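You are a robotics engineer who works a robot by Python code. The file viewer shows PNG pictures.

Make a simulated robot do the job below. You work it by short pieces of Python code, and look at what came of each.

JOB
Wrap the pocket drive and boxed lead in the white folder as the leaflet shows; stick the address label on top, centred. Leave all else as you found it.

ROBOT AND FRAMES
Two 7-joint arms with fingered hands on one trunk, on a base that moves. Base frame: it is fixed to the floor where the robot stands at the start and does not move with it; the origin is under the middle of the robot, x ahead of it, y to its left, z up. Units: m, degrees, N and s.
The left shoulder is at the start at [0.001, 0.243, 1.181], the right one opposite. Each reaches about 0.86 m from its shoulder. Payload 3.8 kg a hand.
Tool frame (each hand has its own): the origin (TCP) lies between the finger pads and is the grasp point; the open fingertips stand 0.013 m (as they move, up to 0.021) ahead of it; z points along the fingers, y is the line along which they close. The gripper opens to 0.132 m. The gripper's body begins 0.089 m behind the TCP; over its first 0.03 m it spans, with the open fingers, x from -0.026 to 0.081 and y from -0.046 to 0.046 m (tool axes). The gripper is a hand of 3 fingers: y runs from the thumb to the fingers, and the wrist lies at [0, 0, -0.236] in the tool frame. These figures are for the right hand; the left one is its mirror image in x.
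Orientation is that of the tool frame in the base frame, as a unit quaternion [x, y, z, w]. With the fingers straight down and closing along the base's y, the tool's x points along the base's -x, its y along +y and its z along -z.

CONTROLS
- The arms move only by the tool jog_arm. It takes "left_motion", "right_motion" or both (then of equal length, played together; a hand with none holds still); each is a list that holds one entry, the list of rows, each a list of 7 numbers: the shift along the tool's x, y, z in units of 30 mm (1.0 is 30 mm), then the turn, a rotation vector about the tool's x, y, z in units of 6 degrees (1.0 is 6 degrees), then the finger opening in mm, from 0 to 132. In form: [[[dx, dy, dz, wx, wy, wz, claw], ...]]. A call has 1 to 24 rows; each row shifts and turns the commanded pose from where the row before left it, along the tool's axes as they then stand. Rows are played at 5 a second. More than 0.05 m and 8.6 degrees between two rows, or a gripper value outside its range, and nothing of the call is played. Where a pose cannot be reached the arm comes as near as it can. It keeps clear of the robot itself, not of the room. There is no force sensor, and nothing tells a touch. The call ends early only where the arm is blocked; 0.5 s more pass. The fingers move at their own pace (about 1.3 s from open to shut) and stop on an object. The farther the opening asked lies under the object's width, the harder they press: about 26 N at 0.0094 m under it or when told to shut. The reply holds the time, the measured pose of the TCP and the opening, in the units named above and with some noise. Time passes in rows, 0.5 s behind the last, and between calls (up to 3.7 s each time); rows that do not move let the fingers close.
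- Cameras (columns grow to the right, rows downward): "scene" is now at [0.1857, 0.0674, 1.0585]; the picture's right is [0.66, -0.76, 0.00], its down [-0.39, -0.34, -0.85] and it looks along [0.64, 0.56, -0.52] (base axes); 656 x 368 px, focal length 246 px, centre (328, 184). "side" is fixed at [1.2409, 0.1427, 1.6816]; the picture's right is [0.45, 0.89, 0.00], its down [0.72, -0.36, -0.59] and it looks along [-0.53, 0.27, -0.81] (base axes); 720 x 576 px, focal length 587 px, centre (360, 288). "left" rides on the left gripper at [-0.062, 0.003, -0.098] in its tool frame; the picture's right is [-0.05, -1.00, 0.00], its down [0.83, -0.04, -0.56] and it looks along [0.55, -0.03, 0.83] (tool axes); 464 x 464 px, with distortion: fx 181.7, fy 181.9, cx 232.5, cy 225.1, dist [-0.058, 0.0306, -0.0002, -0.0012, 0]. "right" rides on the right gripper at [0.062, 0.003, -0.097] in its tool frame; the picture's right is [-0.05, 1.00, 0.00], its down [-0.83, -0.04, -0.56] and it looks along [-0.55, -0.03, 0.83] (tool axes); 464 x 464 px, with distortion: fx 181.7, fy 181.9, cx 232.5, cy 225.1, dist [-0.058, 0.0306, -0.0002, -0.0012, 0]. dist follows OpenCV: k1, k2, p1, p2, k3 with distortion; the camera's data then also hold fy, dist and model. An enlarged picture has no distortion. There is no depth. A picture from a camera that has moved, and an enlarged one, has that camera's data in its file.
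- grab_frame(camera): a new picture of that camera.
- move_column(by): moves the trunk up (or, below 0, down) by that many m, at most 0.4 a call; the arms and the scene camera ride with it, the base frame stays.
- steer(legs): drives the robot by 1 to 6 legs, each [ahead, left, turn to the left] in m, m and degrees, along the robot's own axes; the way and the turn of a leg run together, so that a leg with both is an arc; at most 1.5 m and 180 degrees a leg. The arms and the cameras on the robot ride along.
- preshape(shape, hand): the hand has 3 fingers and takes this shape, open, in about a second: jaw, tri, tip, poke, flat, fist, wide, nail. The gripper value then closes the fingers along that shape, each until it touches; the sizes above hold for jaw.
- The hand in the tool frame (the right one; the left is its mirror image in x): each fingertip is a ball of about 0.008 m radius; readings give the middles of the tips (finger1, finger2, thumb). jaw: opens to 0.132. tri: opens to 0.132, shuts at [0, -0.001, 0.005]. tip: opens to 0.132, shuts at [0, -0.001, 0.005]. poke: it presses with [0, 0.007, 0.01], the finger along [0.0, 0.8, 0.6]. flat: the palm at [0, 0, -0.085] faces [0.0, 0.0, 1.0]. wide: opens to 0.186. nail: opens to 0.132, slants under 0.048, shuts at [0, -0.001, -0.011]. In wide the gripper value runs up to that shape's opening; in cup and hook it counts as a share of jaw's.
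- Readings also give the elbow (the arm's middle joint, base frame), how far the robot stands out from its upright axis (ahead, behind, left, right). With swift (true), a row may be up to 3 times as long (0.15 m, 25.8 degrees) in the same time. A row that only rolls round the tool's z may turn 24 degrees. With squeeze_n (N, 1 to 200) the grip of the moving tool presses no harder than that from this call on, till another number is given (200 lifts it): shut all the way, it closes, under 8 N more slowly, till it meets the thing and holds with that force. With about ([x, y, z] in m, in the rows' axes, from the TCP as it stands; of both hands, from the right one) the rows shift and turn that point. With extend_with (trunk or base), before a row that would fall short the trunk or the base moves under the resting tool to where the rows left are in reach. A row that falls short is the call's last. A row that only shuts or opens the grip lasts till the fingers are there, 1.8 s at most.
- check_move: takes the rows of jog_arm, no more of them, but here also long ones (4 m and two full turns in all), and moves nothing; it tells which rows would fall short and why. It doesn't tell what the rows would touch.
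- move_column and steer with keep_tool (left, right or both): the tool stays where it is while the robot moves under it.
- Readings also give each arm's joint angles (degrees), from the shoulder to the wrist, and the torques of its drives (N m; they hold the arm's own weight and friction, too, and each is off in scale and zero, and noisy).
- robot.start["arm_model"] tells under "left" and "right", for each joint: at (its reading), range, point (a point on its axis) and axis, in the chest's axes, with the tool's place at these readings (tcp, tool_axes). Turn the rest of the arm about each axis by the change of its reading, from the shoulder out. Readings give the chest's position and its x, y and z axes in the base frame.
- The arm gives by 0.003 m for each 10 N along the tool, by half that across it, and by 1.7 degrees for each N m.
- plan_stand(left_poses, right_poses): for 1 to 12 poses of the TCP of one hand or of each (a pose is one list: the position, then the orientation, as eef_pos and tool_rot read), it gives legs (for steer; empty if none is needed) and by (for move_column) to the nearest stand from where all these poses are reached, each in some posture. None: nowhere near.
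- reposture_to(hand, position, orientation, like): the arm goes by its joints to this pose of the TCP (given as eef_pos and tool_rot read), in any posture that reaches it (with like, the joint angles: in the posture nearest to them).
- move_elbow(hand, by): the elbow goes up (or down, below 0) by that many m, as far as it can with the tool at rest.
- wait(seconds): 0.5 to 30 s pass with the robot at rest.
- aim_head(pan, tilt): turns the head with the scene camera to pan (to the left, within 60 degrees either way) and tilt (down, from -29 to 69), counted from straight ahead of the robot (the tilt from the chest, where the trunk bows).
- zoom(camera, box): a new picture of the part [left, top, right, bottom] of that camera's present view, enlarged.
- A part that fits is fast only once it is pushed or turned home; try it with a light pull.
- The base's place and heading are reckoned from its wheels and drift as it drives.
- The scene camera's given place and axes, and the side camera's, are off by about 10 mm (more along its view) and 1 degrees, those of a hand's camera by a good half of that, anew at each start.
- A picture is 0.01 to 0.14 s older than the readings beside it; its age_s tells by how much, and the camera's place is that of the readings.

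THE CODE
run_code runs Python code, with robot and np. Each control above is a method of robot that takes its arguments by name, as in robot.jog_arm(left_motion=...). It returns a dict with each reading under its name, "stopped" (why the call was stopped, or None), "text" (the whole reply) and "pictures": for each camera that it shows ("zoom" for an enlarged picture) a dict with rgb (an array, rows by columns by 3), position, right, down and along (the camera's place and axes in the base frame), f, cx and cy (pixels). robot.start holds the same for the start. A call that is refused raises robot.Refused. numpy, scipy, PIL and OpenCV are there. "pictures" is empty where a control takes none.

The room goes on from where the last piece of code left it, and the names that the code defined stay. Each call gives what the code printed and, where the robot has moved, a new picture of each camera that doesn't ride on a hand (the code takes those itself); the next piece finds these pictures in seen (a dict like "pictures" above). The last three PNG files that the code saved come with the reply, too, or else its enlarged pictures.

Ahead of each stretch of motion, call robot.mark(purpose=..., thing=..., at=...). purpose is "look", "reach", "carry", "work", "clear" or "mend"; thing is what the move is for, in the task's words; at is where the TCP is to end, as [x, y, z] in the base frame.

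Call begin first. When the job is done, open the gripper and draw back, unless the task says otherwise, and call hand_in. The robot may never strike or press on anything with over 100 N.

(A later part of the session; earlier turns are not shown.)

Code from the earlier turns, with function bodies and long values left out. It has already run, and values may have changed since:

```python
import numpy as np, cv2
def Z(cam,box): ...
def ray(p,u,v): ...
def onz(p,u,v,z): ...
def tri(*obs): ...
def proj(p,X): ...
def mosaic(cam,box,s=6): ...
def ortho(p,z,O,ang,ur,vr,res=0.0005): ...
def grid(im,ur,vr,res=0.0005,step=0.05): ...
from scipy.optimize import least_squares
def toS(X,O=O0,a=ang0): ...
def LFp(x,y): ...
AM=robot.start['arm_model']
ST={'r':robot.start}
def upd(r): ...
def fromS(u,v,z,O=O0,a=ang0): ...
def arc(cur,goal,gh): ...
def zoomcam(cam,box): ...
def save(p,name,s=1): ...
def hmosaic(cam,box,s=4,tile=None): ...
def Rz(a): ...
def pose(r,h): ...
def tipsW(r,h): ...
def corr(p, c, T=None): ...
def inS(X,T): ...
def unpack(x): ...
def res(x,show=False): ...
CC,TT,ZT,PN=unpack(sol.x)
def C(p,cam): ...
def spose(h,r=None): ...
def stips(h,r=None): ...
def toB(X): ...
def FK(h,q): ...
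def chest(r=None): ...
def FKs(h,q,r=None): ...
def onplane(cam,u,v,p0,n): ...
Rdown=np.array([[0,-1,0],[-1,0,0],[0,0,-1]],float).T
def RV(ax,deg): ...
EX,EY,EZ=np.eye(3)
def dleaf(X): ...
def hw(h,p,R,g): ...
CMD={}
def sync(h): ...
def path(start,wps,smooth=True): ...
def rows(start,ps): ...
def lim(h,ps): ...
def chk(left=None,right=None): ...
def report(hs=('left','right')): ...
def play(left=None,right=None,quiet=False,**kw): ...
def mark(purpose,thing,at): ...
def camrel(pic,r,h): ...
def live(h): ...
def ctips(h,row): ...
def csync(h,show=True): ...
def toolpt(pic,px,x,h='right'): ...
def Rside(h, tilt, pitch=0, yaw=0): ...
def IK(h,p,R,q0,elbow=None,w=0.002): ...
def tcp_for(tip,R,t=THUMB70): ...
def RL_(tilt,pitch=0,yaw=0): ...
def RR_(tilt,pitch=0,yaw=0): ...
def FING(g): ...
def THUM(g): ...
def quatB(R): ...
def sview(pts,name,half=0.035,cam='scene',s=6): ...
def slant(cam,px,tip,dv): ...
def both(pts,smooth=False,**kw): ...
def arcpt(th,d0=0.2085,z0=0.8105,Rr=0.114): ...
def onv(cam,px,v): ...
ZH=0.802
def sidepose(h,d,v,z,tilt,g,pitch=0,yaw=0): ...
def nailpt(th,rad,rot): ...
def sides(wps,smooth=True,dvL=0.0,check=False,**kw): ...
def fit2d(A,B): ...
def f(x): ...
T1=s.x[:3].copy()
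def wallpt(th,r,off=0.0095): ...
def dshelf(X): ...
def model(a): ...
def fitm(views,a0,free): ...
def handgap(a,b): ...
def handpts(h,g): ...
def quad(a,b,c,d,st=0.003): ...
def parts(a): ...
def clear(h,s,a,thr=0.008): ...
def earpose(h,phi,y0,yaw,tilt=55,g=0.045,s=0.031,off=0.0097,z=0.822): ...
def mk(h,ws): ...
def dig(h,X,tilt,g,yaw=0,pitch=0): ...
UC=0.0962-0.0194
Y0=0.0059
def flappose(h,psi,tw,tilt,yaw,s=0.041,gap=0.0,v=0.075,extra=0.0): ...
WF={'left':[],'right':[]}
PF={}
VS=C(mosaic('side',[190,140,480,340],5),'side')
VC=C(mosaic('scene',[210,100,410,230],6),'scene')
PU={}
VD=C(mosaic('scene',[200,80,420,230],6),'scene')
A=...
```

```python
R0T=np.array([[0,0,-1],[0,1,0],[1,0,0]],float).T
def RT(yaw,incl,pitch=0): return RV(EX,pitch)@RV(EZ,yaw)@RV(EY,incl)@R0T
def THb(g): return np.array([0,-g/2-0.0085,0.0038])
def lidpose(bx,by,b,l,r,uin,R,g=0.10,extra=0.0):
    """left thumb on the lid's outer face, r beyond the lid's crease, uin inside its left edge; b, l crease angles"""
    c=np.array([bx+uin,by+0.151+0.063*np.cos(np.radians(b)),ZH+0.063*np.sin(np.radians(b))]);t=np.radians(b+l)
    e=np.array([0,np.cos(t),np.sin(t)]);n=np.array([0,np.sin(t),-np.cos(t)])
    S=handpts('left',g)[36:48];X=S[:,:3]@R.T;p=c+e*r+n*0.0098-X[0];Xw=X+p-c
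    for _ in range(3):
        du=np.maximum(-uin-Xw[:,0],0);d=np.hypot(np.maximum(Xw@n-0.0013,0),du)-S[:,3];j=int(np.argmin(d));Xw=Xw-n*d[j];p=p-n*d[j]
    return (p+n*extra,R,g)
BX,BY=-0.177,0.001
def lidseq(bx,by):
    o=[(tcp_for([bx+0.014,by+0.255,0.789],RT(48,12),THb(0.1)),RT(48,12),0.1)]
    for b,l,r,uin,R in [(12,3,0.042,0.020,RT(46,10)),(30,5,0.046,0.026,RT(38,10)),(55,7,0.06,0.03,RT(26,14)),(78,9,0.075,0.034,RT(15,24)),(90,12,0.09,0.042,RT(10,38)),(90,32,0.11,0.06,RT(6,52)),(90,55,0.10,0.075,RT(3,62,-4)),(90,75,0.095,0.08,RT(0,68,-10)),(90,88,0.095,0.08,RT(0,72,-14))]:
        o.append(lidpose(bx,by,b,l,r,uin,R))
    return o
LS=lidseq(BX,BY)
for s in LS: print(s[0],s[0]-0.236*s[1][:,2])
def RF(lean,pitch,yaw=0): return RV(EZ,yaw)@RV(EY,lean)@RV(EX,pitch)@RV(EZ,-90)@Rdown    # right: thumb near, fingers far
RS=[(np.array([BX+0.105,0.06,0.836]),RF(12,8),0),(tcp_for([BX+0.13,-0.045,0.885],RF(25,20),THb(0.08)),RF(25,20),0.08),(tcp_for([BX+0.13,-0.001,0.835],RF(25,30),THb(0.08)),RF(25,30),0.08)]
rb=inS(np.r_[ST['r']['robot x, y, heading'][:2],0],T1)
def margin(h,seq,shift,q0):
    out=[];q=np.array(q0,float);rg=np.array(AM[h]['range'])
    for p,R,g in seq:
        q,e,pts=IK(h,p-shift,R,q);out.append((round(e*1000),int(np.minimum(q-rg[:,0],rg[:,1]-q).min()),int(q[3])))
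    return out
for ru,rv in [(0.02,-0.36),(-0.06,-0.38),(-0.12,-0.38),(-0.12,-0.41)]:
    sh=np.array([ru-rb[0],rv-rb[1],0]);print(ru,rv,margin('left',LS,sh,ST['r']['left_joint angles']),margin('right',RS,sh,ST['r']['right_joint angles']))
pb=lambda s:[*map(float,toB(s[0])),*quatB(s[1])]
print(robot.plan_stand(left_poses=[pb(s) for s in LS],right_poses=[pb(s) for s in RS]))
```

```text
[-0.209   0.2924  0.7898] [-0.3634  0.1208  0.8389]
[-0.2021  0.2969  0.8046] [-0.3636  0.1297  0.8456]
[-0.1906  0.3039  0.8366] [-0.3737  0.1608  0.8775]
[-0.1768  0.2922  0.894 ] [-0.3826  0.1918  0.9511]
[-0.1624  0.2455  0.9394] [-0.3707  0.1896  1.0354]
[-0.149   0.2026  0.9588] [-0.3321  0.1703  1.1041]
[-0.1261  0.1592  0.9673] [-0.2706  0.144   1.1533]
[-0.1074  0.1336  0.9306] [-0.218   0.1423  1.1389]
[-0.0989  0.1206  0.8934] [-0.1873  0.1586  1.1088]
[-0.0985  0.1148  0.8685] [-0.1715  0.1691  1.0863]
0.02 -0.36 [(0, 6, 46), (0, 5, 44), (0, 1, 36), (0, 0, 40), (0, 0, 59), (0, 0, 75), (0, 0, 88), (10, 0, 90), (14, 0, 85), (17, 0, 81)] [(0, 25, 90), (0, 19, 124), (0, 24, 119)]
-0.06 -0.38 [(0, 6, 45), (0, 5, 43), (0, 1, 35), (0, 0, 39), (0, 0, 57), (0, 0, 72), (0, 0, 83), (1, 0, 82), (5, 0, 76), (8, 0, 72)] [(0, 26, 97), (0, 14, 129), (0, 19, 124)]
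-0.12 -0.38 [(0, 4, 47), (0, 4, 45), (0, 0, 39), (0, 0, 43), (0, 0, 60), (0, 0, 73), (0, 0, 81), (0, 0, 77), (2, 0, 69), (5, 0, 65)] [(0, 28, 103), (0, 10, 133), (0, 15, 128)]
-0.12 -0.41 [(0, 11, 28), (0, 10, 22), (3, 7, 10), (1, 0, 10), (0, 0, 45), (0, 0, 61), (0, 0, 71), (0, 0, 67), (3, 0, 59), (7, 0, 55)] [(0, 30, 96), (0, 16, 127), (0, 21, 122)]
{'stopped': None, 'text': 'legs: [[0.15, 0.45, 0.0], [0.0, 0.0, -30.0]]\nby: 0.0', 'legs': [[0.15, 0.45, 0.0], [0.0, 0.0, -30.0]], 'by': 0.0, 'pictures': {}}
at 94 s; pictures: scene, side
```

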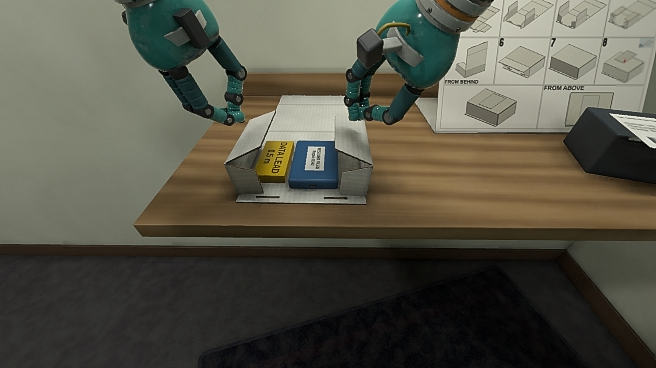

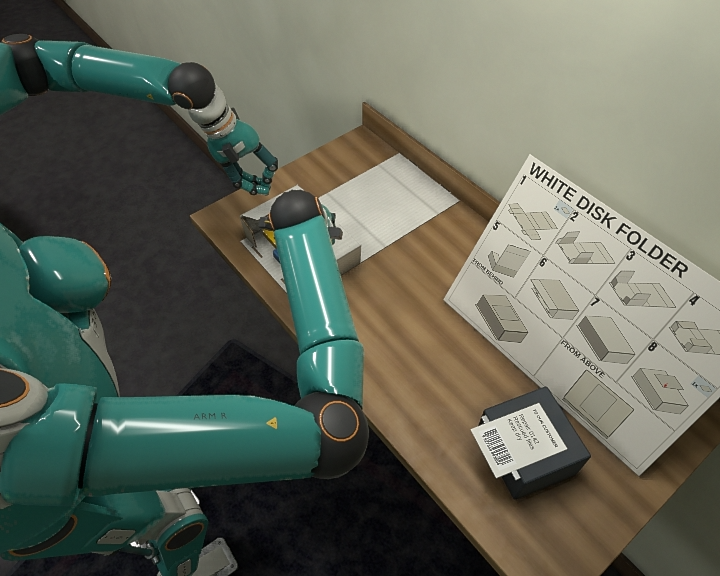

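```python
def RFl(yaw,incl,pitch=0): return RT(yaw,incl,pitch)@RV(EZ,180)      # left: fingers near, thumb far
def lidpose(bx,by,b,l,r,uin,R,g=0.10,extra=0.0):
    c=np.array([bx+uin,by+0.151+0.063*np.cos(np.radians(b)),ZH+0.063*np.sin(np.radians(b))]);t=np.radians(b+l)
    e=np.array([0,np.cos(t),np.sin(t)]);n=np.array([0,np.sin(t),-np.cos(t)])
    S=handpts('left',g);X=S[:,:3]@R.T;p=c+e*r+n*0.02-X[0];idx=np.r_[0:12,18:30]
    for _ in range(5):
        Xw=X[idx]+p-c;du=np.maximum(-uin-Xw[:,0],0);d=np.hypot(np.maximum(Xw@n-0.0013,0),du)-S[idx,3];p=p-n*d.min()
    return (p+n*extra,R,g)
F1=lambda g:np.array([0.012,g/2+0.008,0.005])
def lidseq(bx,by):
    R=RFl(48,12);o=[(tcp_for([bx+0.014,by+0.255,0.789],R,F1(0.1)),R,0.1)];st=[(0,0)]
    for b,l,r,uin,R in [(12,3,0.042,0.016,RFl(46,10)),(30,5,0.046,0.024,RFl(38,10)),(55,7,0.06,0.03,RFl(26,14)),(78,9,0.08,0.038,RFl(15,24)),(90,12,0.10,0.046,RFl(10,38)),(90,32,0.115,0.07,RFl(6,52)),(90,55,0.105,0.085,RFl(3,64,-4)),(90,75,0.095,0.092,RFl(0,72,-9)),(90,88,0.095,0.095,RFl(0,76,-13))]:
        o.append(lidpose(bx,by,b,l,r,uin,R));st.append((b,l))
    return o,st
LS,stt=lidseq(BX,BY)
for s,(b,l) in zip(LS,stt): print(s[0],s[0]-0.236*s[1][:,2],clear('left',s,{**A,'x':BX,'y':BY,'yaw':0,'b':b,'l':l}))
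for ru,rv in [(0.02,-0.36),(-0.06,-0.38),(-0.12,-0.38),(-0.12,-0.40)]:
    sh=np.array([ru-rb[0],rv-rb[1],0]);print(ru,rv,margin('left',LS,sh,ST['r']['left_joint angles']))
sh=np.array([-0.10-rb[0],-0.38-rb[1],0]);q=np.array(ST['r']['left_joint angles'])
for s in LS: q,e,pts=IK('left',s[0]-sh,s[1],q);print(q.round(0),round(e,4),pts[3]+sh)
print(robot.plan_stand(left_poses=[pb(s) for s in LS],right_poses=[pb(s) for s in RS])['text'])
```

```text
[-0.211   0.2893  0.7783] [-0.3655  0.1178  0.8274] {'back': (7.2, 9), 'lid': (-1.4, 7), 'shelf': (5.7, 0)}
[-0.2076  0.2951  0.7938] [-0.369   0.1279  0.8348] {'lid': (2.5, 8), 'shelf': (4.3, 0)}
[-0.1942  0.3024  0.825 ] [-0.3774  0.1593  0.8659] {'lid': (2.2, 9), 'shelf': (5.1, 18)}
[-0.1794  0.292   0.8818] [-0.3852  0.1916  0.9389] {'lid': (2.3, 9)}
[-0.1631  0.2458  0.9334] [-0.3714  0.19    1.0294] {'lid': (2.3, 10)}
[-0.1522  0.2059  0.9606] [-0.3354  0.1737  1.1059] {'lid': (2.4, 23)}
[-0.1255  0.1636  0.9692] [-0.27    0.1484  1.1552] {'lid': (2.4, 18)}
[-0.108   0.134   0.9362] [-0.2113  0.1434  1.1482] {'lid': (2.2, 18)}
[-0.098   0.1221  0.8979] [-0.1709  0.1572  1.1196] {'lid': (2.0, 18)}
[-0.0949  0.1145  0.8725] [-0.1519  0.1661  1.0956] {'lid': (1.9, 18)}
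0.02 -0.36 [(0, 40, 42), (0, 37, 39), (0, 28, 30), (0, 33, 35), (0, 40, 57), (0, 36, 73), (0, 31, 87), (0, 24, 89), (0, 20, 84), (0, 17, 79)]
-0.06 -0.38 [(0, 39, 41), (0, 36, 38), (0, 28, 30), (0, 33, 35), (0, 46, 56), (0, 40, 71), (0, 34, 82), (0, 27, 81), (0, 22, 73), (0, 20, 67)]
-0.12 -0.38 [(0, 39, 44), (0, 37, 42), (0, 30, 35), (0, 23, 40), (0, 15, 59), (0, 9, 72), (0, 0, 80), (5, 0, 82), (10, 0, 77), (13, 0, 74)]
-0.12 -0.4 [(0, 29, 31), (0, 25, 27), (1, 8, 10), (0, 18, 20), (0, 47, 49), (0, 43, 64), (0, 36, 73), (0, 29, 70), (0, 24, 59), (0, 22, 50)]
[ 40.  13.  -6.  44. -72.  36.  -9.] 0.0 [-0.3823 -0.162   0.9324]
[ 42.  13.  -5.  41. -70.  39. -12.] 0.0 [-0.3803 -0.1519  0.9403]
[ 49.  15.  -6.  34. -69.  48. -11.] 0.0 [-0.3812 -0.1211  0.9703]
[ 54.  21. -13.  39. -73.  58.   1.] 0.0 [-0.3997 -0.101   0.9997]
[ 55.  29. -21.  58. -80.  65.  21.] 0.0 [-0.4373 -0.1015  1.016 ]
[ 59.  35. -29.  72. -88.  71.  38.] 0.0 [-0.4578 -0.0925  1.0451]
[ 65.  35. -36.  81. -95.  79.  52.] 0.0 [-0.4496 -0.0759  1.0721]
[ 69.  31. -44.  79. -98.  86.  56.] 0.0 [-0.419  -0.0614  1.0822]
[ 72.  25. -49.  70. -99.  91.  53.] 0.0 [-0.3811 -0.0526  1.084 ]
[ 73.  21. -51.  63. -99.  93.  51.] 0.0 [-0.3575 -0.0508  1.0818]
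legs: [[0.15, 0.45, 0.0], [0.0, 0.0, -30.0]]
by: 0.0
at 96 s; pictures: scene, side
```

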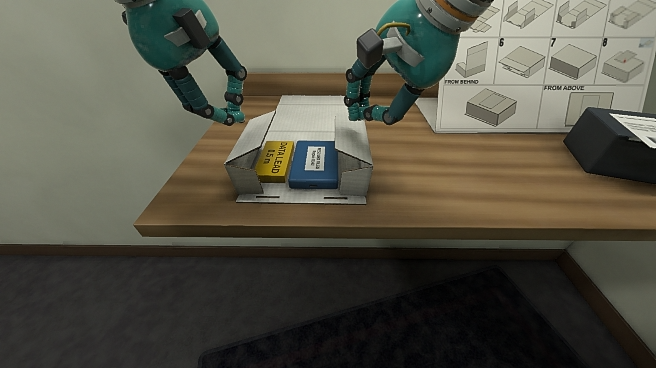

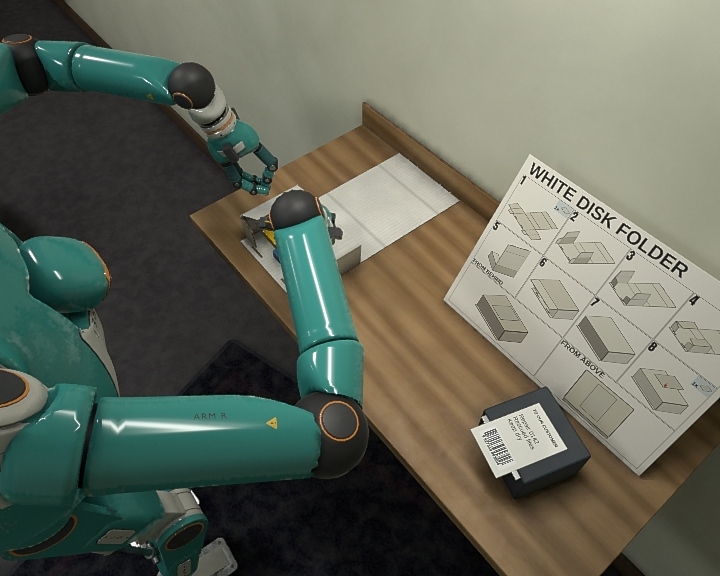

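```python
csync('left');csync('right')
def asif(seq,ru,rv,hd=0):
    h0=np.radians(ST['r']['robot x, y, heading'][2])-T1[2]-np.pi/2;Rr=Rz(h0-np.radians(hd))
    return [(Rr@(p-np.array([ru,rv,0]))+rb,Rr@R,g) for p,R,g in seq]
def cage(h,uc,v,d,z,lean=25):
    if h=='right': R=RF(lean,8);return tcp_for([uc+d,v,z],R,np.array([0.012,0.008,0.005])),R,0.0
    R=RFl(0,90-lean,8);return tcp_for([uc-d,v,z],R,np.array([0.012,0.008,0.005])),R,0.0
for h in ('left','right'):
    s=cage(h,UC,0.102,0.104,0.823);print(h,clear(h,s,A),s[0]+np.array([[0.012,0.008,0.005],[-0.012,0.008,0.005],[0,-0.009,0.004]])@s[1].T)
for ru,rv,hd in [(-0.06,-0.38,0),(-0.10,-0.385,-8)]:
    print(ru,rv,hd)
    chk(left=asif([cage('left',UC,0.102,0.104,0.823),cage('left',BX+0.0962,0.097,0.104,0.823)]+LS,ru,rv,hd))
    chk(right=asif([cage('right',UC,0.102,0.104,0.823),cage('right',BX+0.0962,0.097,0.104,0.823)]+RS+[(RS[1][0]+[0.06,-0.03,0.0],RF(35,20),0.08)],ru,rv,hd))
```

```text
left csync dp [-0.2108  0.1302  0.2869] dR [ 0.01 -0.01  0.  ]
right csync dp [ 0.325  -0.9224  0.002 ] dR [-0.    0.01  0.02]
left {'wallL': (-1.0, 0), 'shelf': (3.7, 18)} [[-0.0272  0.102   0.823 ]
 [-0.049   0.1034  0.813 ]
 [-0.0385  0.1194  0.8212]]
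right {'wallR': (-2.0, 0), 'shelf': (3.6, 18)} [[0.1808 0.102  0.823 ]
 [0.2026 0.102  0.8129]
 [0.1911 0.085  0.8167]]
-0.06 -0.38 0
every row is in reach
left fingertips at the last pose, as now bent (base frame): [[0.525, 0.322, 0.867], [0.548, 0.328, 0.873], [0.536, 0.327, 0.871]]
every row is in reach
right fingertips at the last pose, as now bent (base frame): [[0.67, 0.213, 0.908], [0.689, 0.218, 0.895], [0.68, 0.213, 0.902]]
-0.1 -0.385 -8
every row is in reach
left fingertips at the last pose, as now bent (base frame): [[0.497, 0.314, 0.867], [0.518, 0.324, 0.873], [0.506, 0.321, 0.871]]
every row is in reach
right fingertips at the last pose, as now bent (base frame): [[0.655, 0.227, 0.908], [0.673, 0.235, 0.895], [0.666, 0.228, 0.902]]
at 99 s; pictures: scene, side
```

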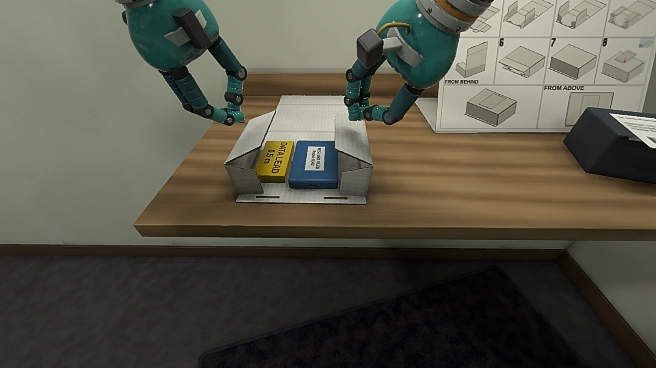

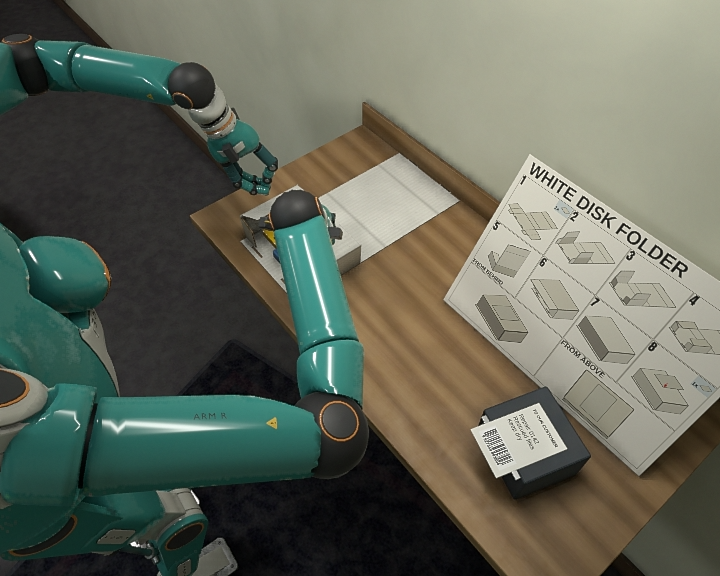

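```python
UC=0.0962-0.019;uc2=BX+0.0962
PC={}
for h in ('left','right'):
    PC[h]=mk(h,[(cage(h,UC,0.1,0.128,0.885),4),(cage(h,UC,0.102,0.12,0.83),3),(cage(h,UC,0.102,0.1045,0.826),2)])
    print(lim(h,PC[h]),[clear(h,s,A) for s in PC[h]])
PS={h:path(PC[h][-1],[(*cage(h,UC-0.012,0.099,0.1045,0.826),2),(*cage(h,uc2+0.008,0.097,0.1045,0.826),8),(*cage(h,uc2,0.097,0.1045,0.826),2)]) for h in PC}
chk(**{h:PC[h]+PS[h] for h in PC})
bad=any(v[0]<1 for h in PC for s in PC[h][:7] for v in clear(h,s,A).values())
if not bad:
    mark('carry','white folder',PS['right'][-1][0])
    play(**{h:PC[h]+PS[h] for h in PC})
    VC=C(mosaic('scene',[60,70,340,250],5),'scene');save(VC,'a.png')
    VS=C(mosaic('side',[160,90,440,300],5),'side');save(VS,'c.png')
```

```text
(np.float64(0.024), np.float64(9.68), 9) [{}, {}, {}, {}, {}, {}, {}, {'wallL': (7.9, 0), 'shelf': (7.8, 18)}, {'wallL': (-1.1, 0), 'shelf': (6.7, 18)}]
(np.float64(0.0238), np.float64(12.48), 9) [{}, {}, {}, {}, {}, {}, {}, {'wallR': (7.9, 0), 'shelf': (7.7, 18)}, {'wallR': (-1.2, 0), 'shelf': (6.6, 18)}]
every row is in reach
left fingertips at the last pose, as now bent (base frame): [[0.239, 0.315, 0.818], [0.261, 0.318, 0.828], [0.249, 0.318, 0.825]]
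right fingertips at the last pose, as now bent (base frame): [[0.467, 0.354, 0.827], [0.488, 0.36, 0.817], [0.479, 0.355, 0.823]]
Traceback (most recent call last):
  File "code64", line 11, in <module>
    play(**{h:PC[h]+PS[h] for h in PC})
    ~~~~^^^^^^^^^^^^^^^^^^^^^^^^^^^^^^^
  File "code15", line 38, in play
    P_[h]+= [P_[h][-1]]*(n-len(P_[h]));a,b,_=lim(h,P_[h]);assert a<=0.05 and b<=8.6,(h,a,b)
                                                                 ^^^^^^^^^^^^^^^^^^
AssertionError: ('left', np.float64(0.024), np.float64(9.68))
at 101 s; pictures: scene, side
```

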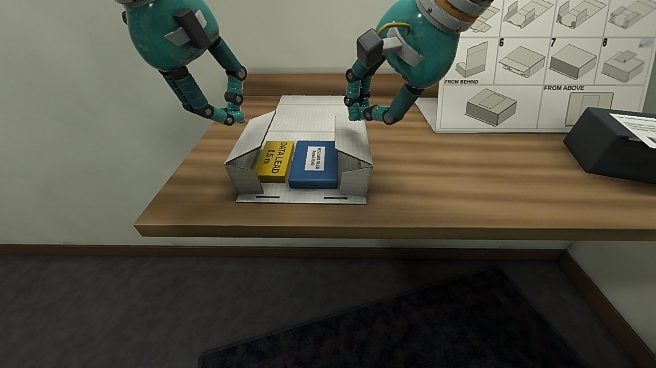

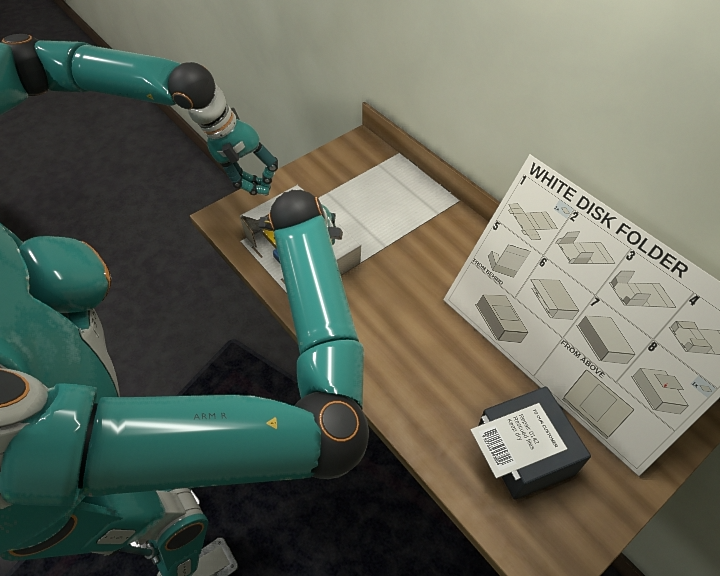

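```python
for h in ('left','right'):
    PC[h]=mk(h,[(cage(h,UC,0.1,0.128,0.885),6),(cage(h,UC,0.102,0.12,0.83),3),(cage(h,UC,0.102,0.1045,0.826),2)])
    print(lim(h,PC[h]+PS[h]),[clear(h,s,A) for s in PC[h]])
mark('carry','white folder',PS['right'][-1][0])
play(**{h:PC[h]+PS[h] for h in PC})
VC=C(mosaic('scene',[60,70,340,250],5),'scene');save(VC,'a.png')
VS=C(mosaic('side',[160,90,440,300],5),'side');save(VS,'c.png')
```

```text
(np.float64(0.0244), np.float64(6.45), 23) [{}, {}, {}, {}, {}, {}, {}, {}, {}, {'wallL': (7.9, 0), 'shelf': (7.8, 18)}, {'wallL': (-1.1, 0), 'shelf': (6.7, 18)}]
(np.float64(0.0243), np.float64(8.32), 23) [{}, {}, {}, {}, {}, {}, {}, {}, {}, {'wallR': (7.9, 0), 'shelf': (7.7, 18)}, {'wallR': (-1.2, 0), 'shelf': (6.6, 18)}]
["left joints allow a turn about the tool's z of: [180.0, -160.0]", "right joints allow a turn about the tool's z of: [150.0, -230.0]"]
left p [-0.1974  0.1049  0.8261] err [ 0.8612 -0.0715 -0.4788] rot [ 0.1 -0.2  0. ] gap 0.0003 q [52.9, 58.3, -46.4, 67.1, -83.1, 69.7, 7.6] tq [12.61, 8.31, 5.36, 1.75, 0.65, -0.18, 0.0]
right p [0.0366 0.087  0.8262] err [ 0.4311 -1.35    1.7931] rot [ 0.  -0.2  0. ] gap 0.0 q [66.1, 15.3, -51.8, 66.5, 62.8, -68.8, 54.5] tq [19.38, 0.49, 4.06, 2.34, 0.17, 1.11, -0.04]
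at 110 s; pictures: scene, side, a.png, c.png
```

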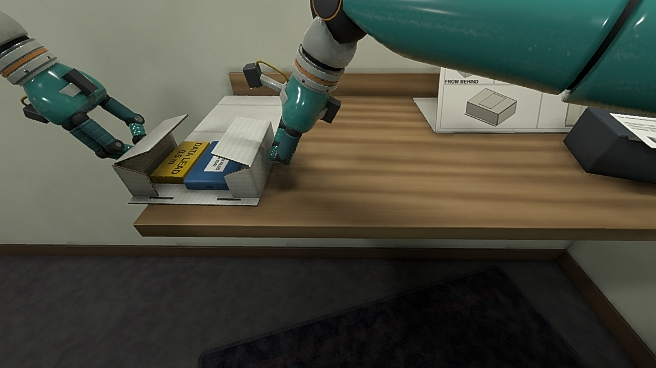

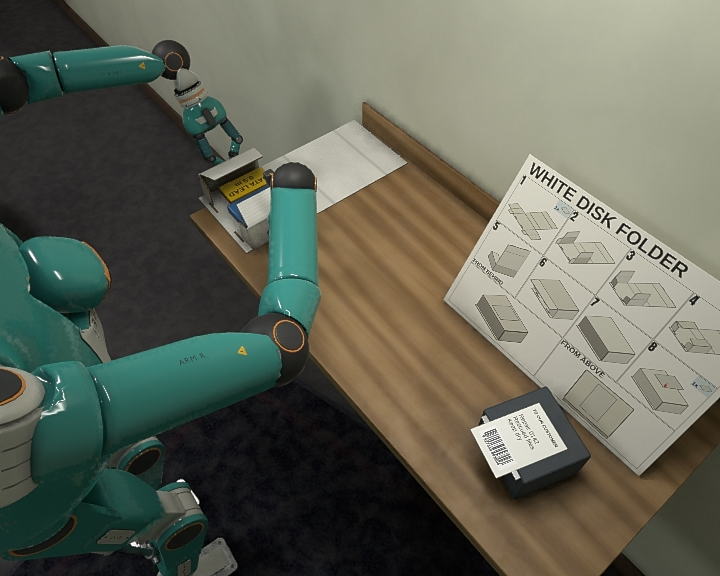

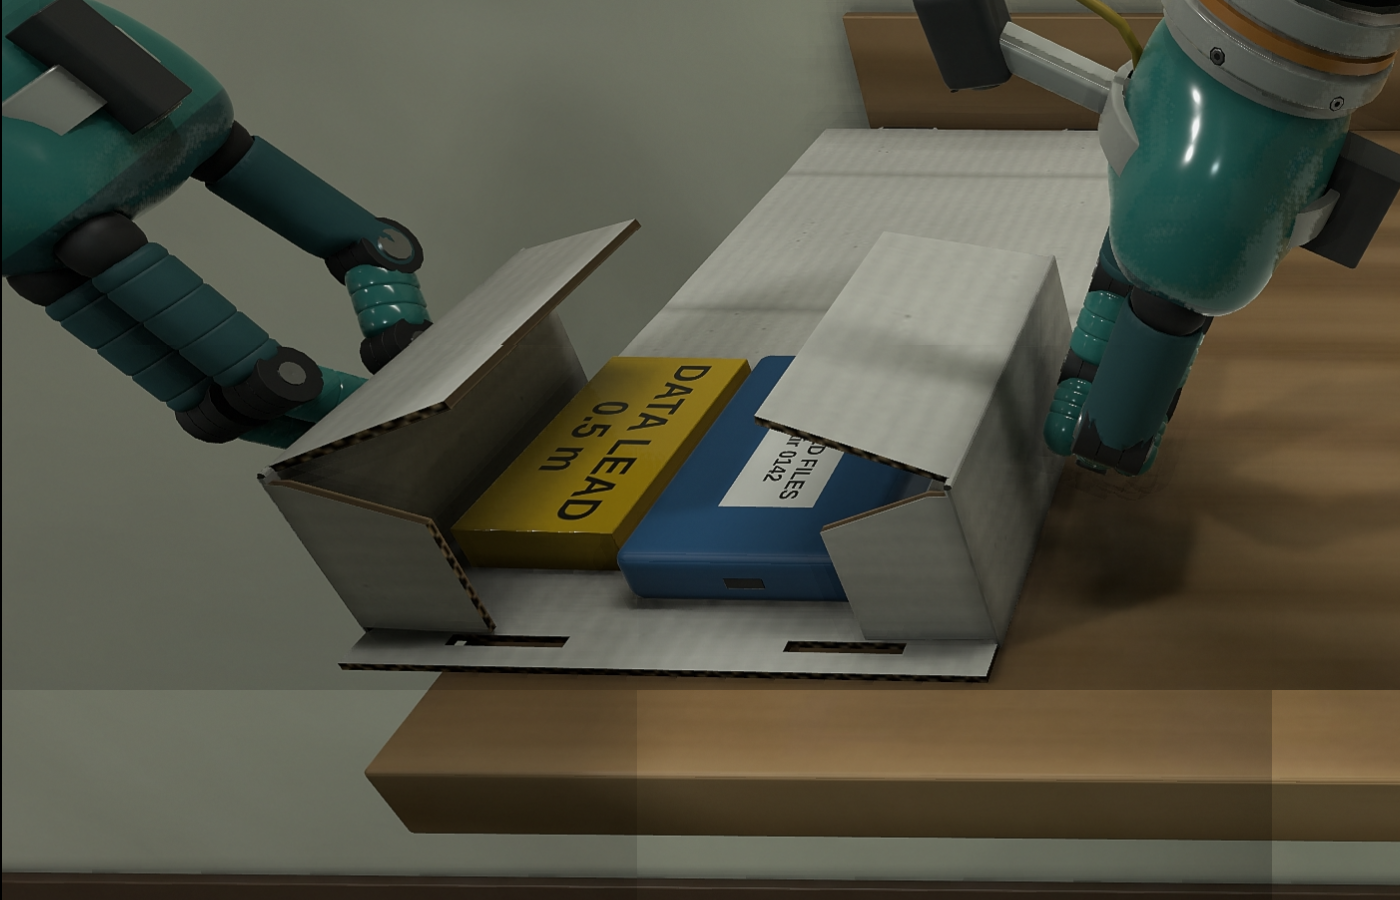

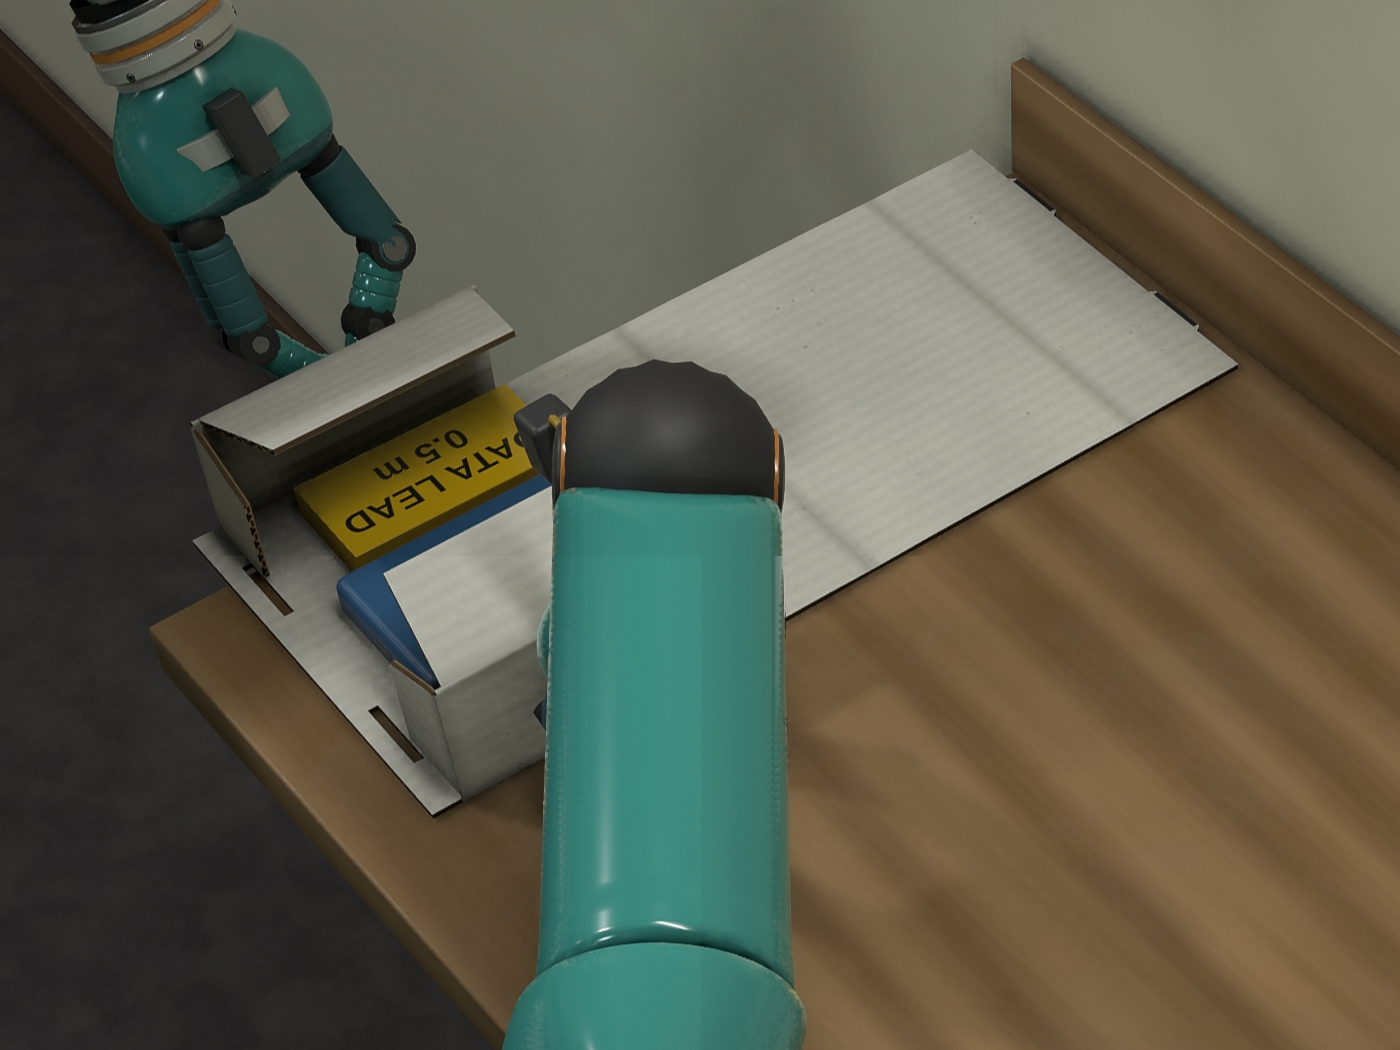

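```python
A=fitm([(VC,dict(Llip=(339,663),Rlip=(987,676),Lend=(824,129),Lear_in=(495,627),Rear_in=(864,638),Lflap_f=(450,407),Lflap_b=(641,224))),(VS,dict(Llip=(193,542),Rlip=(433,814),Lend=(971,150),Rend=(1238,365)))],{**A,'x':BX,'y':0.002,'wL':93,'wR':93},['x','y','yaw','wL','wR','fL'])
A.update(wL=85.5,wR=86,fL=71.6);BX,BY=A['x'],A['y'];uc2=BX+0.0962
PR=mk('right',[(cage('right',uc2,0.095,0.122,0.835),2),(cage('right',uc2,0.085,0.118,0.90),3),((np.array([BX+0.145,0.07,0.925]),RF(16,8),0),3)])
PL=mk('left',[(cage('left',uc2,0.10,0.125,0.826),2),((np.array([-0.235,0.15,0.826]),RFl(24,45,4),0.04),6)])
print([clear('right',s,A) for s in PR],[clear('left',s,A) for s in PL],lim('left',PL))
mark('clear','white folder',PR[-1][0]);play(left=PL,right=PR)
goal=toB([-0.06,-0.38,0]);leg=arc(ST['r']['robot x, y, heading'],goal,T1[2]+np.pi/2);print(leg)
mark('reach','white folder: lid',PL[-1][0])
r=upd(robot.steer(legs=[leg],keep_tool='both'));print(r['text'])
VCraw=mosaic('scene',[150,60,520,330],4);save(VCraw,'a.png')
```

```text
{'x': -0.1776, 'y': 0.0017, 'yaw': -1.0, 'wL': 91.2, 'wR': 93.1, 'eL': 89.5, 'eR': 90.4, 'fL': 71.4, 'fR': 73.2} max res 4.2
[{}, {}, {}, {}, {}, {}, {}, {}] [{}, {}, {}, {}, {}, {}, {}, {}] (np.float64(0.0126), np.float64(5.14), 8)
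["left joints allow a turn about the tool's z of: [170.0, -180.0]", "right joints allow a turn about the tool's z of: [130.0, -240.0]"]
left p [-0.2328  0.1495  0.826 ] err [ 2.1632 -0.5398  0.    ] rot [-0.2 -0.1  0.2] gap 0.038 q [49.7, 52.1, -35.1, 43.8, -66.2, 67.2, 1.5] tq [12.62, 10.04, 4.53, 2.62, 0.57, -0.22, 0.04]
right p [-0.0289  0.071   0.9284] err [3.7303 0.9727 3.4   ] rot [-0.1 -0.1 -0.1] gap 0.0 q [82.8, 6.5, -52.8, 61.3, 63.7, -82.6, 64.9] tq [18.36, 2.33, 4.04, 2.04, -0.2, 0.55, 0.04]
[0.06597721395579886, 0.1784699350392927, -0.007587575542781137]
time_s: 116.8
left_eef_pos: [0.2041, 0.3537, 0.8272]
left_tool_rot: [0.873, 0.282, 0.366, -0.154]
left_finger_gap: 0.038
left_shape: jaw
left_fingertips: [[-0.0118, 0.0281, 0.0048], [0.0117, 0.0282, 0.0054], [0.0001, -0.0292, 0.0049]]
left_joint angles: [41.9, 56.6, -45.8, 89.5, -85.0, 42.6, 41.9]
left_joint torques: [10.69, 7.67, 5.78, 2.48, 0.35, -0.64, 0.02]
left_elbow: [-0.0079, -0.0397, 1.0454]
right_eef_pos: [0.4219, 0.3247, 0.9253]
right_tool_rot: [-0.104, 0.982, 0.053, -0.145]
right_finger_gap: 0.0
right_shape: jaw
right_fingertips: [[0.0126, 0.0013, 0.0042], [-0.0122, 0.0023, 0.0043], [-0.0005, 0.0008, 0.0015]]
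right_joint angles: [64.8, 36.2, -48.1, 105.3, 67.7, -90.0, 72.4]
right_joint torques: [17.26, 3.09, 5.03, 1.49, -0.22, 0.47, 0.07]
right_elbow: [0.7758, 0.256, 1.0701]
trunk travel left (down, up): [-0.481, 0.0]
robot x, y, heading: [0.4999, -0.119, 103.4]
stands out: [0.578, 0.28, 0.55, 0.423]
chest position: [0.5032, -0.1361, 1.1832]
chest axes: [[-0.226, 0.9665, -0.1217], [-0.9737, -0.2277, 0.0002], [-0.0275, 0.1185, 0.9926]]
head pan, tilt: [0.1, 39.9]
at 119 s; pictures: scene, side, a.png
```

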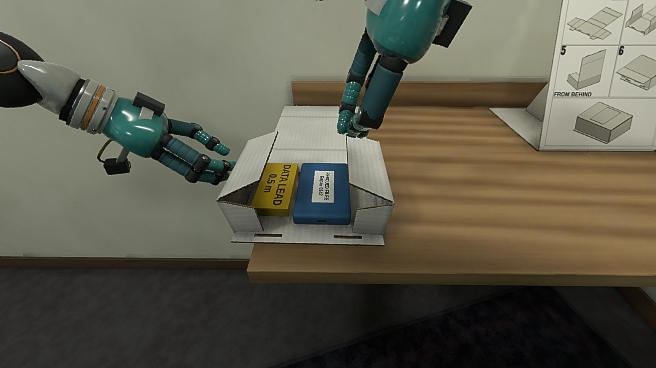

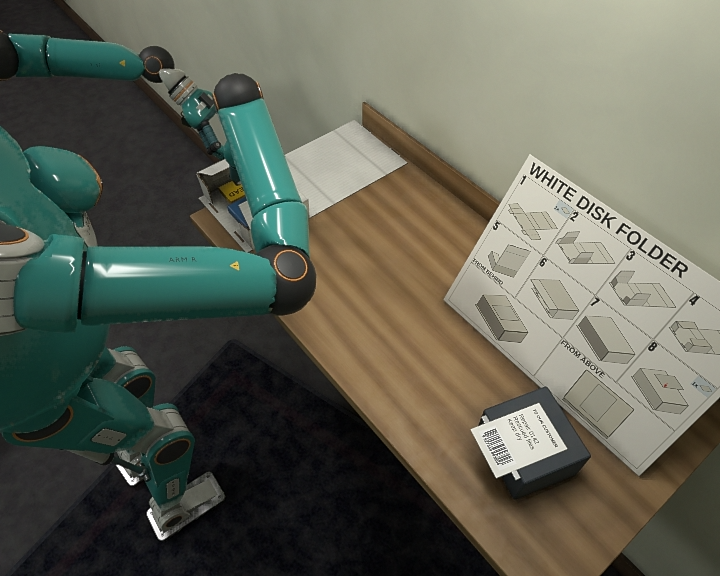

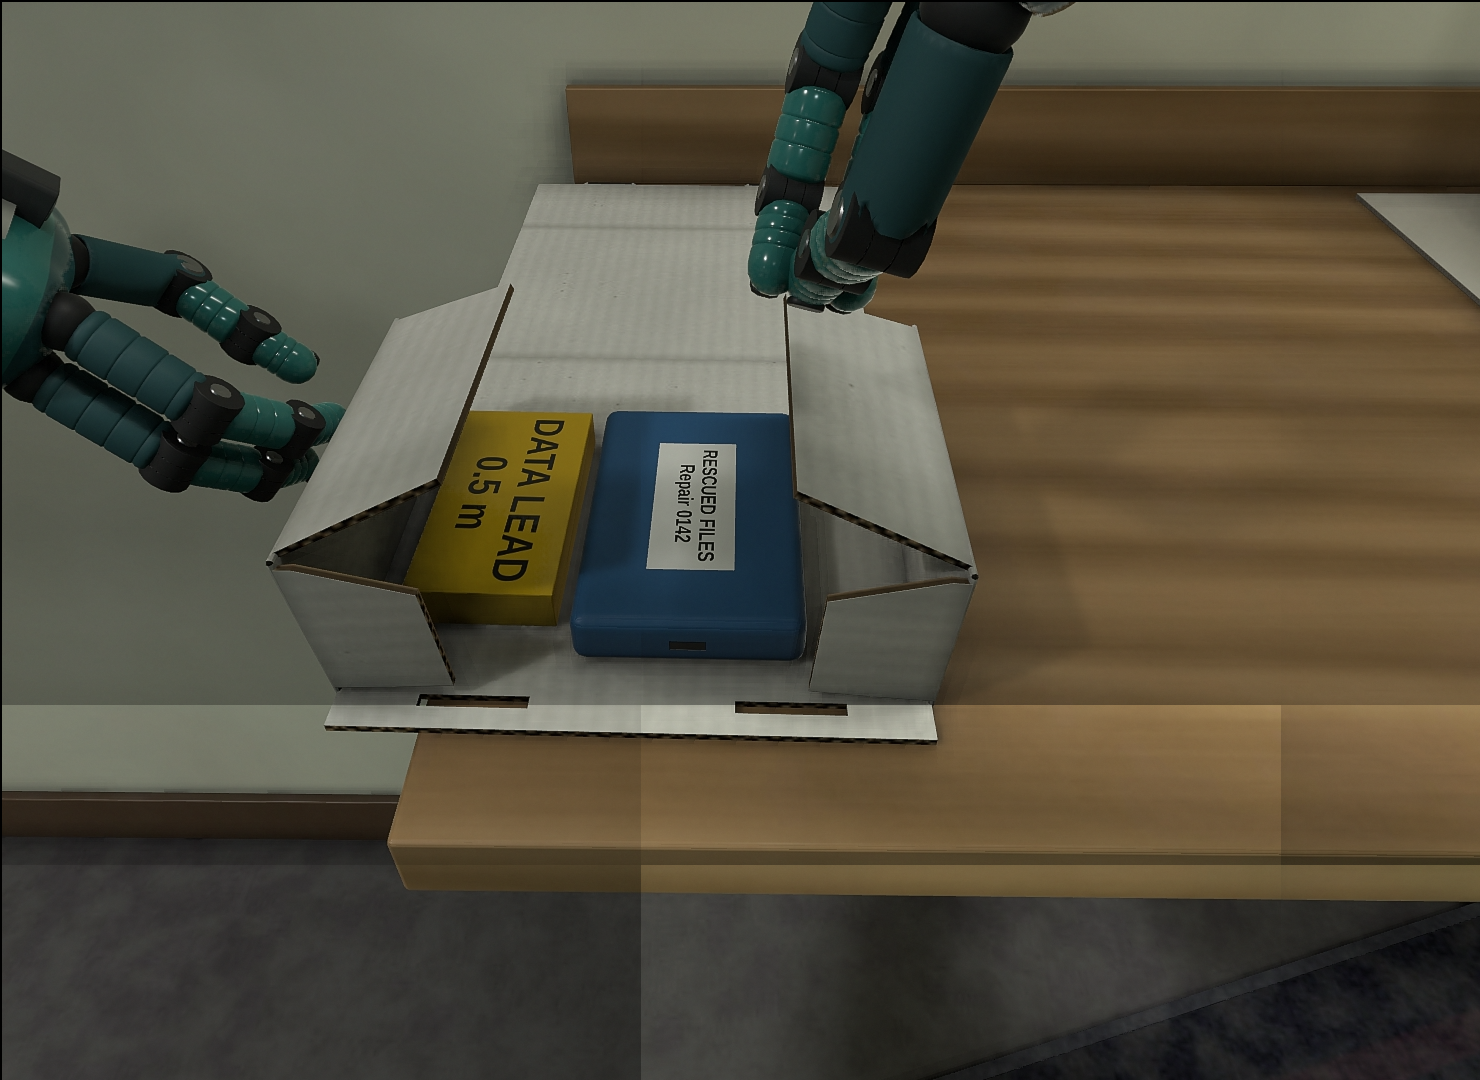

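```python
def rereg(raw,pts,edge=[]):
    global T1
    def f(x):
        c=corr(raw,CC['scene'],x);e=[]
        for X,v in pts: e+=list(proj(c,X)-v)
        for v in edge: e.append((onz(c,*v,0.801)[1]+0.0352)/0.0005)
        return np.array(e)
    s=least_squares(f,T1,x_scale=0.01);print('dT',s.x-T1,s.fun.round(1));T1=s.x.copy()
m=model(A)
rereg(VCraw,[(m['Llip'],(325,725)),(m['Rlip'],(937,738)),(m['Lend'],(539,184)),([-0.1492,-0.0352,0.801],(388,843))],[(900,849),(1400,856)])
VC=C(VCraw,'scene');csync('left');csync('right');report()
print('left end',onz(VC,419,733,0.801),onz(VC,576,183,0.801))
A=fitm([(VC,dict(Llip=(325,725),Rlip=(937,738),Lend=(539,184),Lear_in=(455,683),Rear_in=(810,688),Lear_out=(417,594),Rear_out=(827,600),Lflap_f=(440,484),Lflap_b=(514,289),Rflap_f=(796,497),Rflap_b=(784,297)))],A,['x','y','yaw','wL','wR','fL','fR','eL','eR'])
m=model(A);print(m['Lback'],m['Lc2'],m['Lc3'],m['Lflap_b'],m['Rflap_f'],'drive',onz(VC,647,568,0.824),onz(VC,735,570,0.824))
BX=m['Lc2'][0]+0.001;BY=m['Lback'][1]-0.151-0.0005;print(BX,BY)
LS,stt=lidseq(BX,BY)
R=RFl(48,11);s0=(tcp_for([-0.197,BY+0.245,0.795],R,F1(0.1)),R,0.1);s1=(tcp_for([-0.180,BY+0.253,0.785],R,F1(0.1)),R,0.1);s2=(tcp_for([-0.1625,BY+0.256,0.787],R,F1(0.1)),R,0.1)
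PL=mk('left',[(s0,6),(s1,2),(s2,2),(LS[1],3),(LS[2],3)])
Rh=RF(6,8);hold=np.array([-0.076,0.062,0.824+0.0095+0.004-0.003])
PR=mk('right',[((hold+[0.0,0,0.06],Rh,0),4),((hold,Rh,0),4)])
print(lim('left',PL),[clear('left',s,A) for s in PL[:10]]);print([clear('right',s,A,0.012) for s in PR])
for s,(b,l) in zip(PL[10:],[(4,1),(8,2),(12,3),(18,4),(24,4),(30,5)]): print(clear('left',s,{**A,'b':b,'l':l}))
chk(left=PL+LS[3:6],right=PR+[PR[-1]]*11)
```

```text
dT [-0.0013  0.0014 -0.0012] [-0.2  0.1 -0.1  1.8  0.3  0.1  0.1 -0.4 -0.5 -1.4]
left csync dp [ 3.9341 -0.3844  0.3445] dR [-0.08 -0.04  0.13]
right csync dp [5.8523 1.0322 1.0702] dR [-0.04  0.03  0.09]
left p [-0.2318  0.1493  0.8272] err [-0.7407 -0.3239  0.8555] rot [ 0.  -0.1 -0.1] gap 0.038 q [41.9, 56.6, -45.8, 89.5, -85.0, 42.6, 41.9] tq [10.69, 7.67, 5.78, 2.48, 0.35, -0.64, 0.02]
right p [-0.0264  0.0712  0.9253] err [ 0.3829  0.2081 -0.7702] rot [ 0.1 -0.1 -0.1] gap 0.0 q [64.8, 36.2, -48.1, 105.3, 67.7, -90.0, 72.4] tq [17.26, 3.09, 5.03, 1.49, -0.22, 0.47, 0.07]
left end [-0.1493  0.0025  0.801 ] [-0.1496  0.4271  0.801 ]
{'x': -0.1776, 'y': 0.0017, 'yaw': -0.9, 'wL': 84.9, 'wR': 86.3, 'eL': 87.9, 'eR': 90.2, 'fL': 71.6, 'fR': 72.9} max res 2.4
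[-0.1764  0.1542  0.8035] [-0.1754  0.2172  0.8035] [-0.1732  0.3582  0.8035] [-0.1314  0.1415  0.8822] [-0.0336  0.0271  0.8799] drive [-0.0793  0.0541  0.824 ] [-0.0494  0.0534  0.824 ]
-0.17444324395947375 0.002686792494549756
(np.float64(0.035), np.float64(6.59), 16) [{}, {}, {}, {}, {}, {}, {}, {}, {'lid': (5.3, 5)}, {'lid': (1.4, 7), 'shelf': (5.2, 0)}]
[{}, {}, {}, {}, {}, {}, {}, {'drive': (-3.8, 36)}]
{'lid': (3.4, 7), 'shelf': (3.4, 0)}
{'lid': (3.3, 8), 'shelf': (2.5, 0)}
{'lid': (1.9, 8), 'shelf': (1.9, 0)}
{'lid': (2.7, 8), 'shelf': (2.5, 18)}
{'lid': (2.2, 8), 'shelf': (-0.1, 18)}
{'lid': (1.5, 9), 'shelf': (3.9, 18)}
every row is in reach
left fingertips at the last pose, as now bent (base frame): [[0.279, 0.402, 0.948], [0.292, 0.408, 0.967], [0.263, 0.457, 0.957]]
right fingertips at the last pose, as now bent (base frame): [[0.363, 0.304, 0.832], [0.386, 0.31, 0.83], [0.375, 0.304, 0.833]]
at 122 s; pictures: scene, side
```

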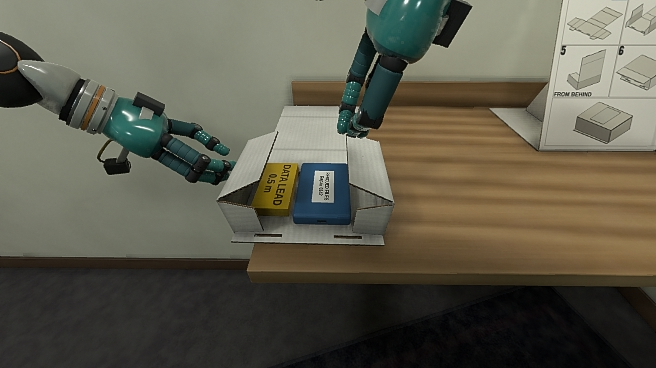

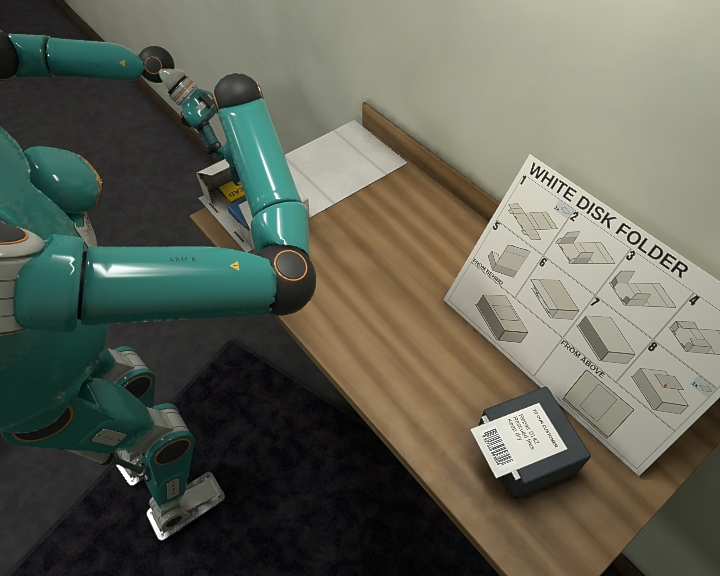

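```python
Rh=RF(3,8);hold=np.array([-0.074,0.064,0.8357])
PR=mk('right',[((hold+[0.0,0,0.06],Rh,0),4),((hold,Rh,0),4)])
L1=lidpose(BX,BY,12,3,0.042,0.011,RFl(46,10));L2=lidpose(BX,BY,30,5,0.046,0.015,RFl(38,10))
PL=mk('left',[(s0,6),(s1,2),(s2,2),(L1,3),(L2,3)])
for s,(b,l) in zip(PL[10:],[(4,1),(8,2),(12,3),(18,4),(24,4),(30,5)]): print(clear('left',s,{**A,'b':b,'l':l}))
mark('work','white folder: back wall and lid',LS[-1][0])
play(left=PL,right=PR);print(stips('left'),stips('right'))
VC=C(mosaic('scene',[150,60,450,280],4),'scene');save(VC,'a.png')
VS=C(mosaic('side',[160,50,440,260],5),'side');save(VS,'c.png')
```

```text
{'lid': (3.7, 7), 'shelf': (5.5, 0)}
{'lid': (3.1, 7), 'shelf': (5.8, 0)}
{'lid': (2.0, 7), 'shelf': (7.4, 0)}
{'lid': (3.2, 7)}
{'lid': (2.5, 7)}
{'lid': (1.7, 7)}
["left joints allow a turn about the tool's z of: [160.0, -190.0]", "right joints allow a turn about the tool's z of: [140.0, -260.0]"]
left p [-0.2026  0.3027  0.8276] err [-1.9712  1.4166 -1.4066] rot [ 0.2  0.2 -0.1] gap 0.0983 q [50.2, 22.6, -16.3, 30.1, -54.1, 50.9, -16.1] tq [16.38, 3.75, 2.7, 5.96, 1.42, 0.72, 0.23]
right p [-0.072   0.0645  0.8385] err [2.0314 0.4813 2.8   ] rot [ 0.2 -0.1 -0. ] gap 0.0 q [68.0, 22.2, -61.8, 91.9, 56.5, -91.9, 76.0] tq [13.01, 1.05, 3.22, 1.85, 0.16, 0.71, 0.11]
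[[-0.1647  0.2587  0.8145]
 [-0.1627  0.2631  0.8386]
 [-0.2356  0.3517  0.8277]] [[-0.0848  0.0664  0.8352]
 [-0.0599  0.0673  0.835 ]
 [-0.0724  0.0661  0.8373]]
at 126 s; pictures: scene, side, a.png, c.png
```

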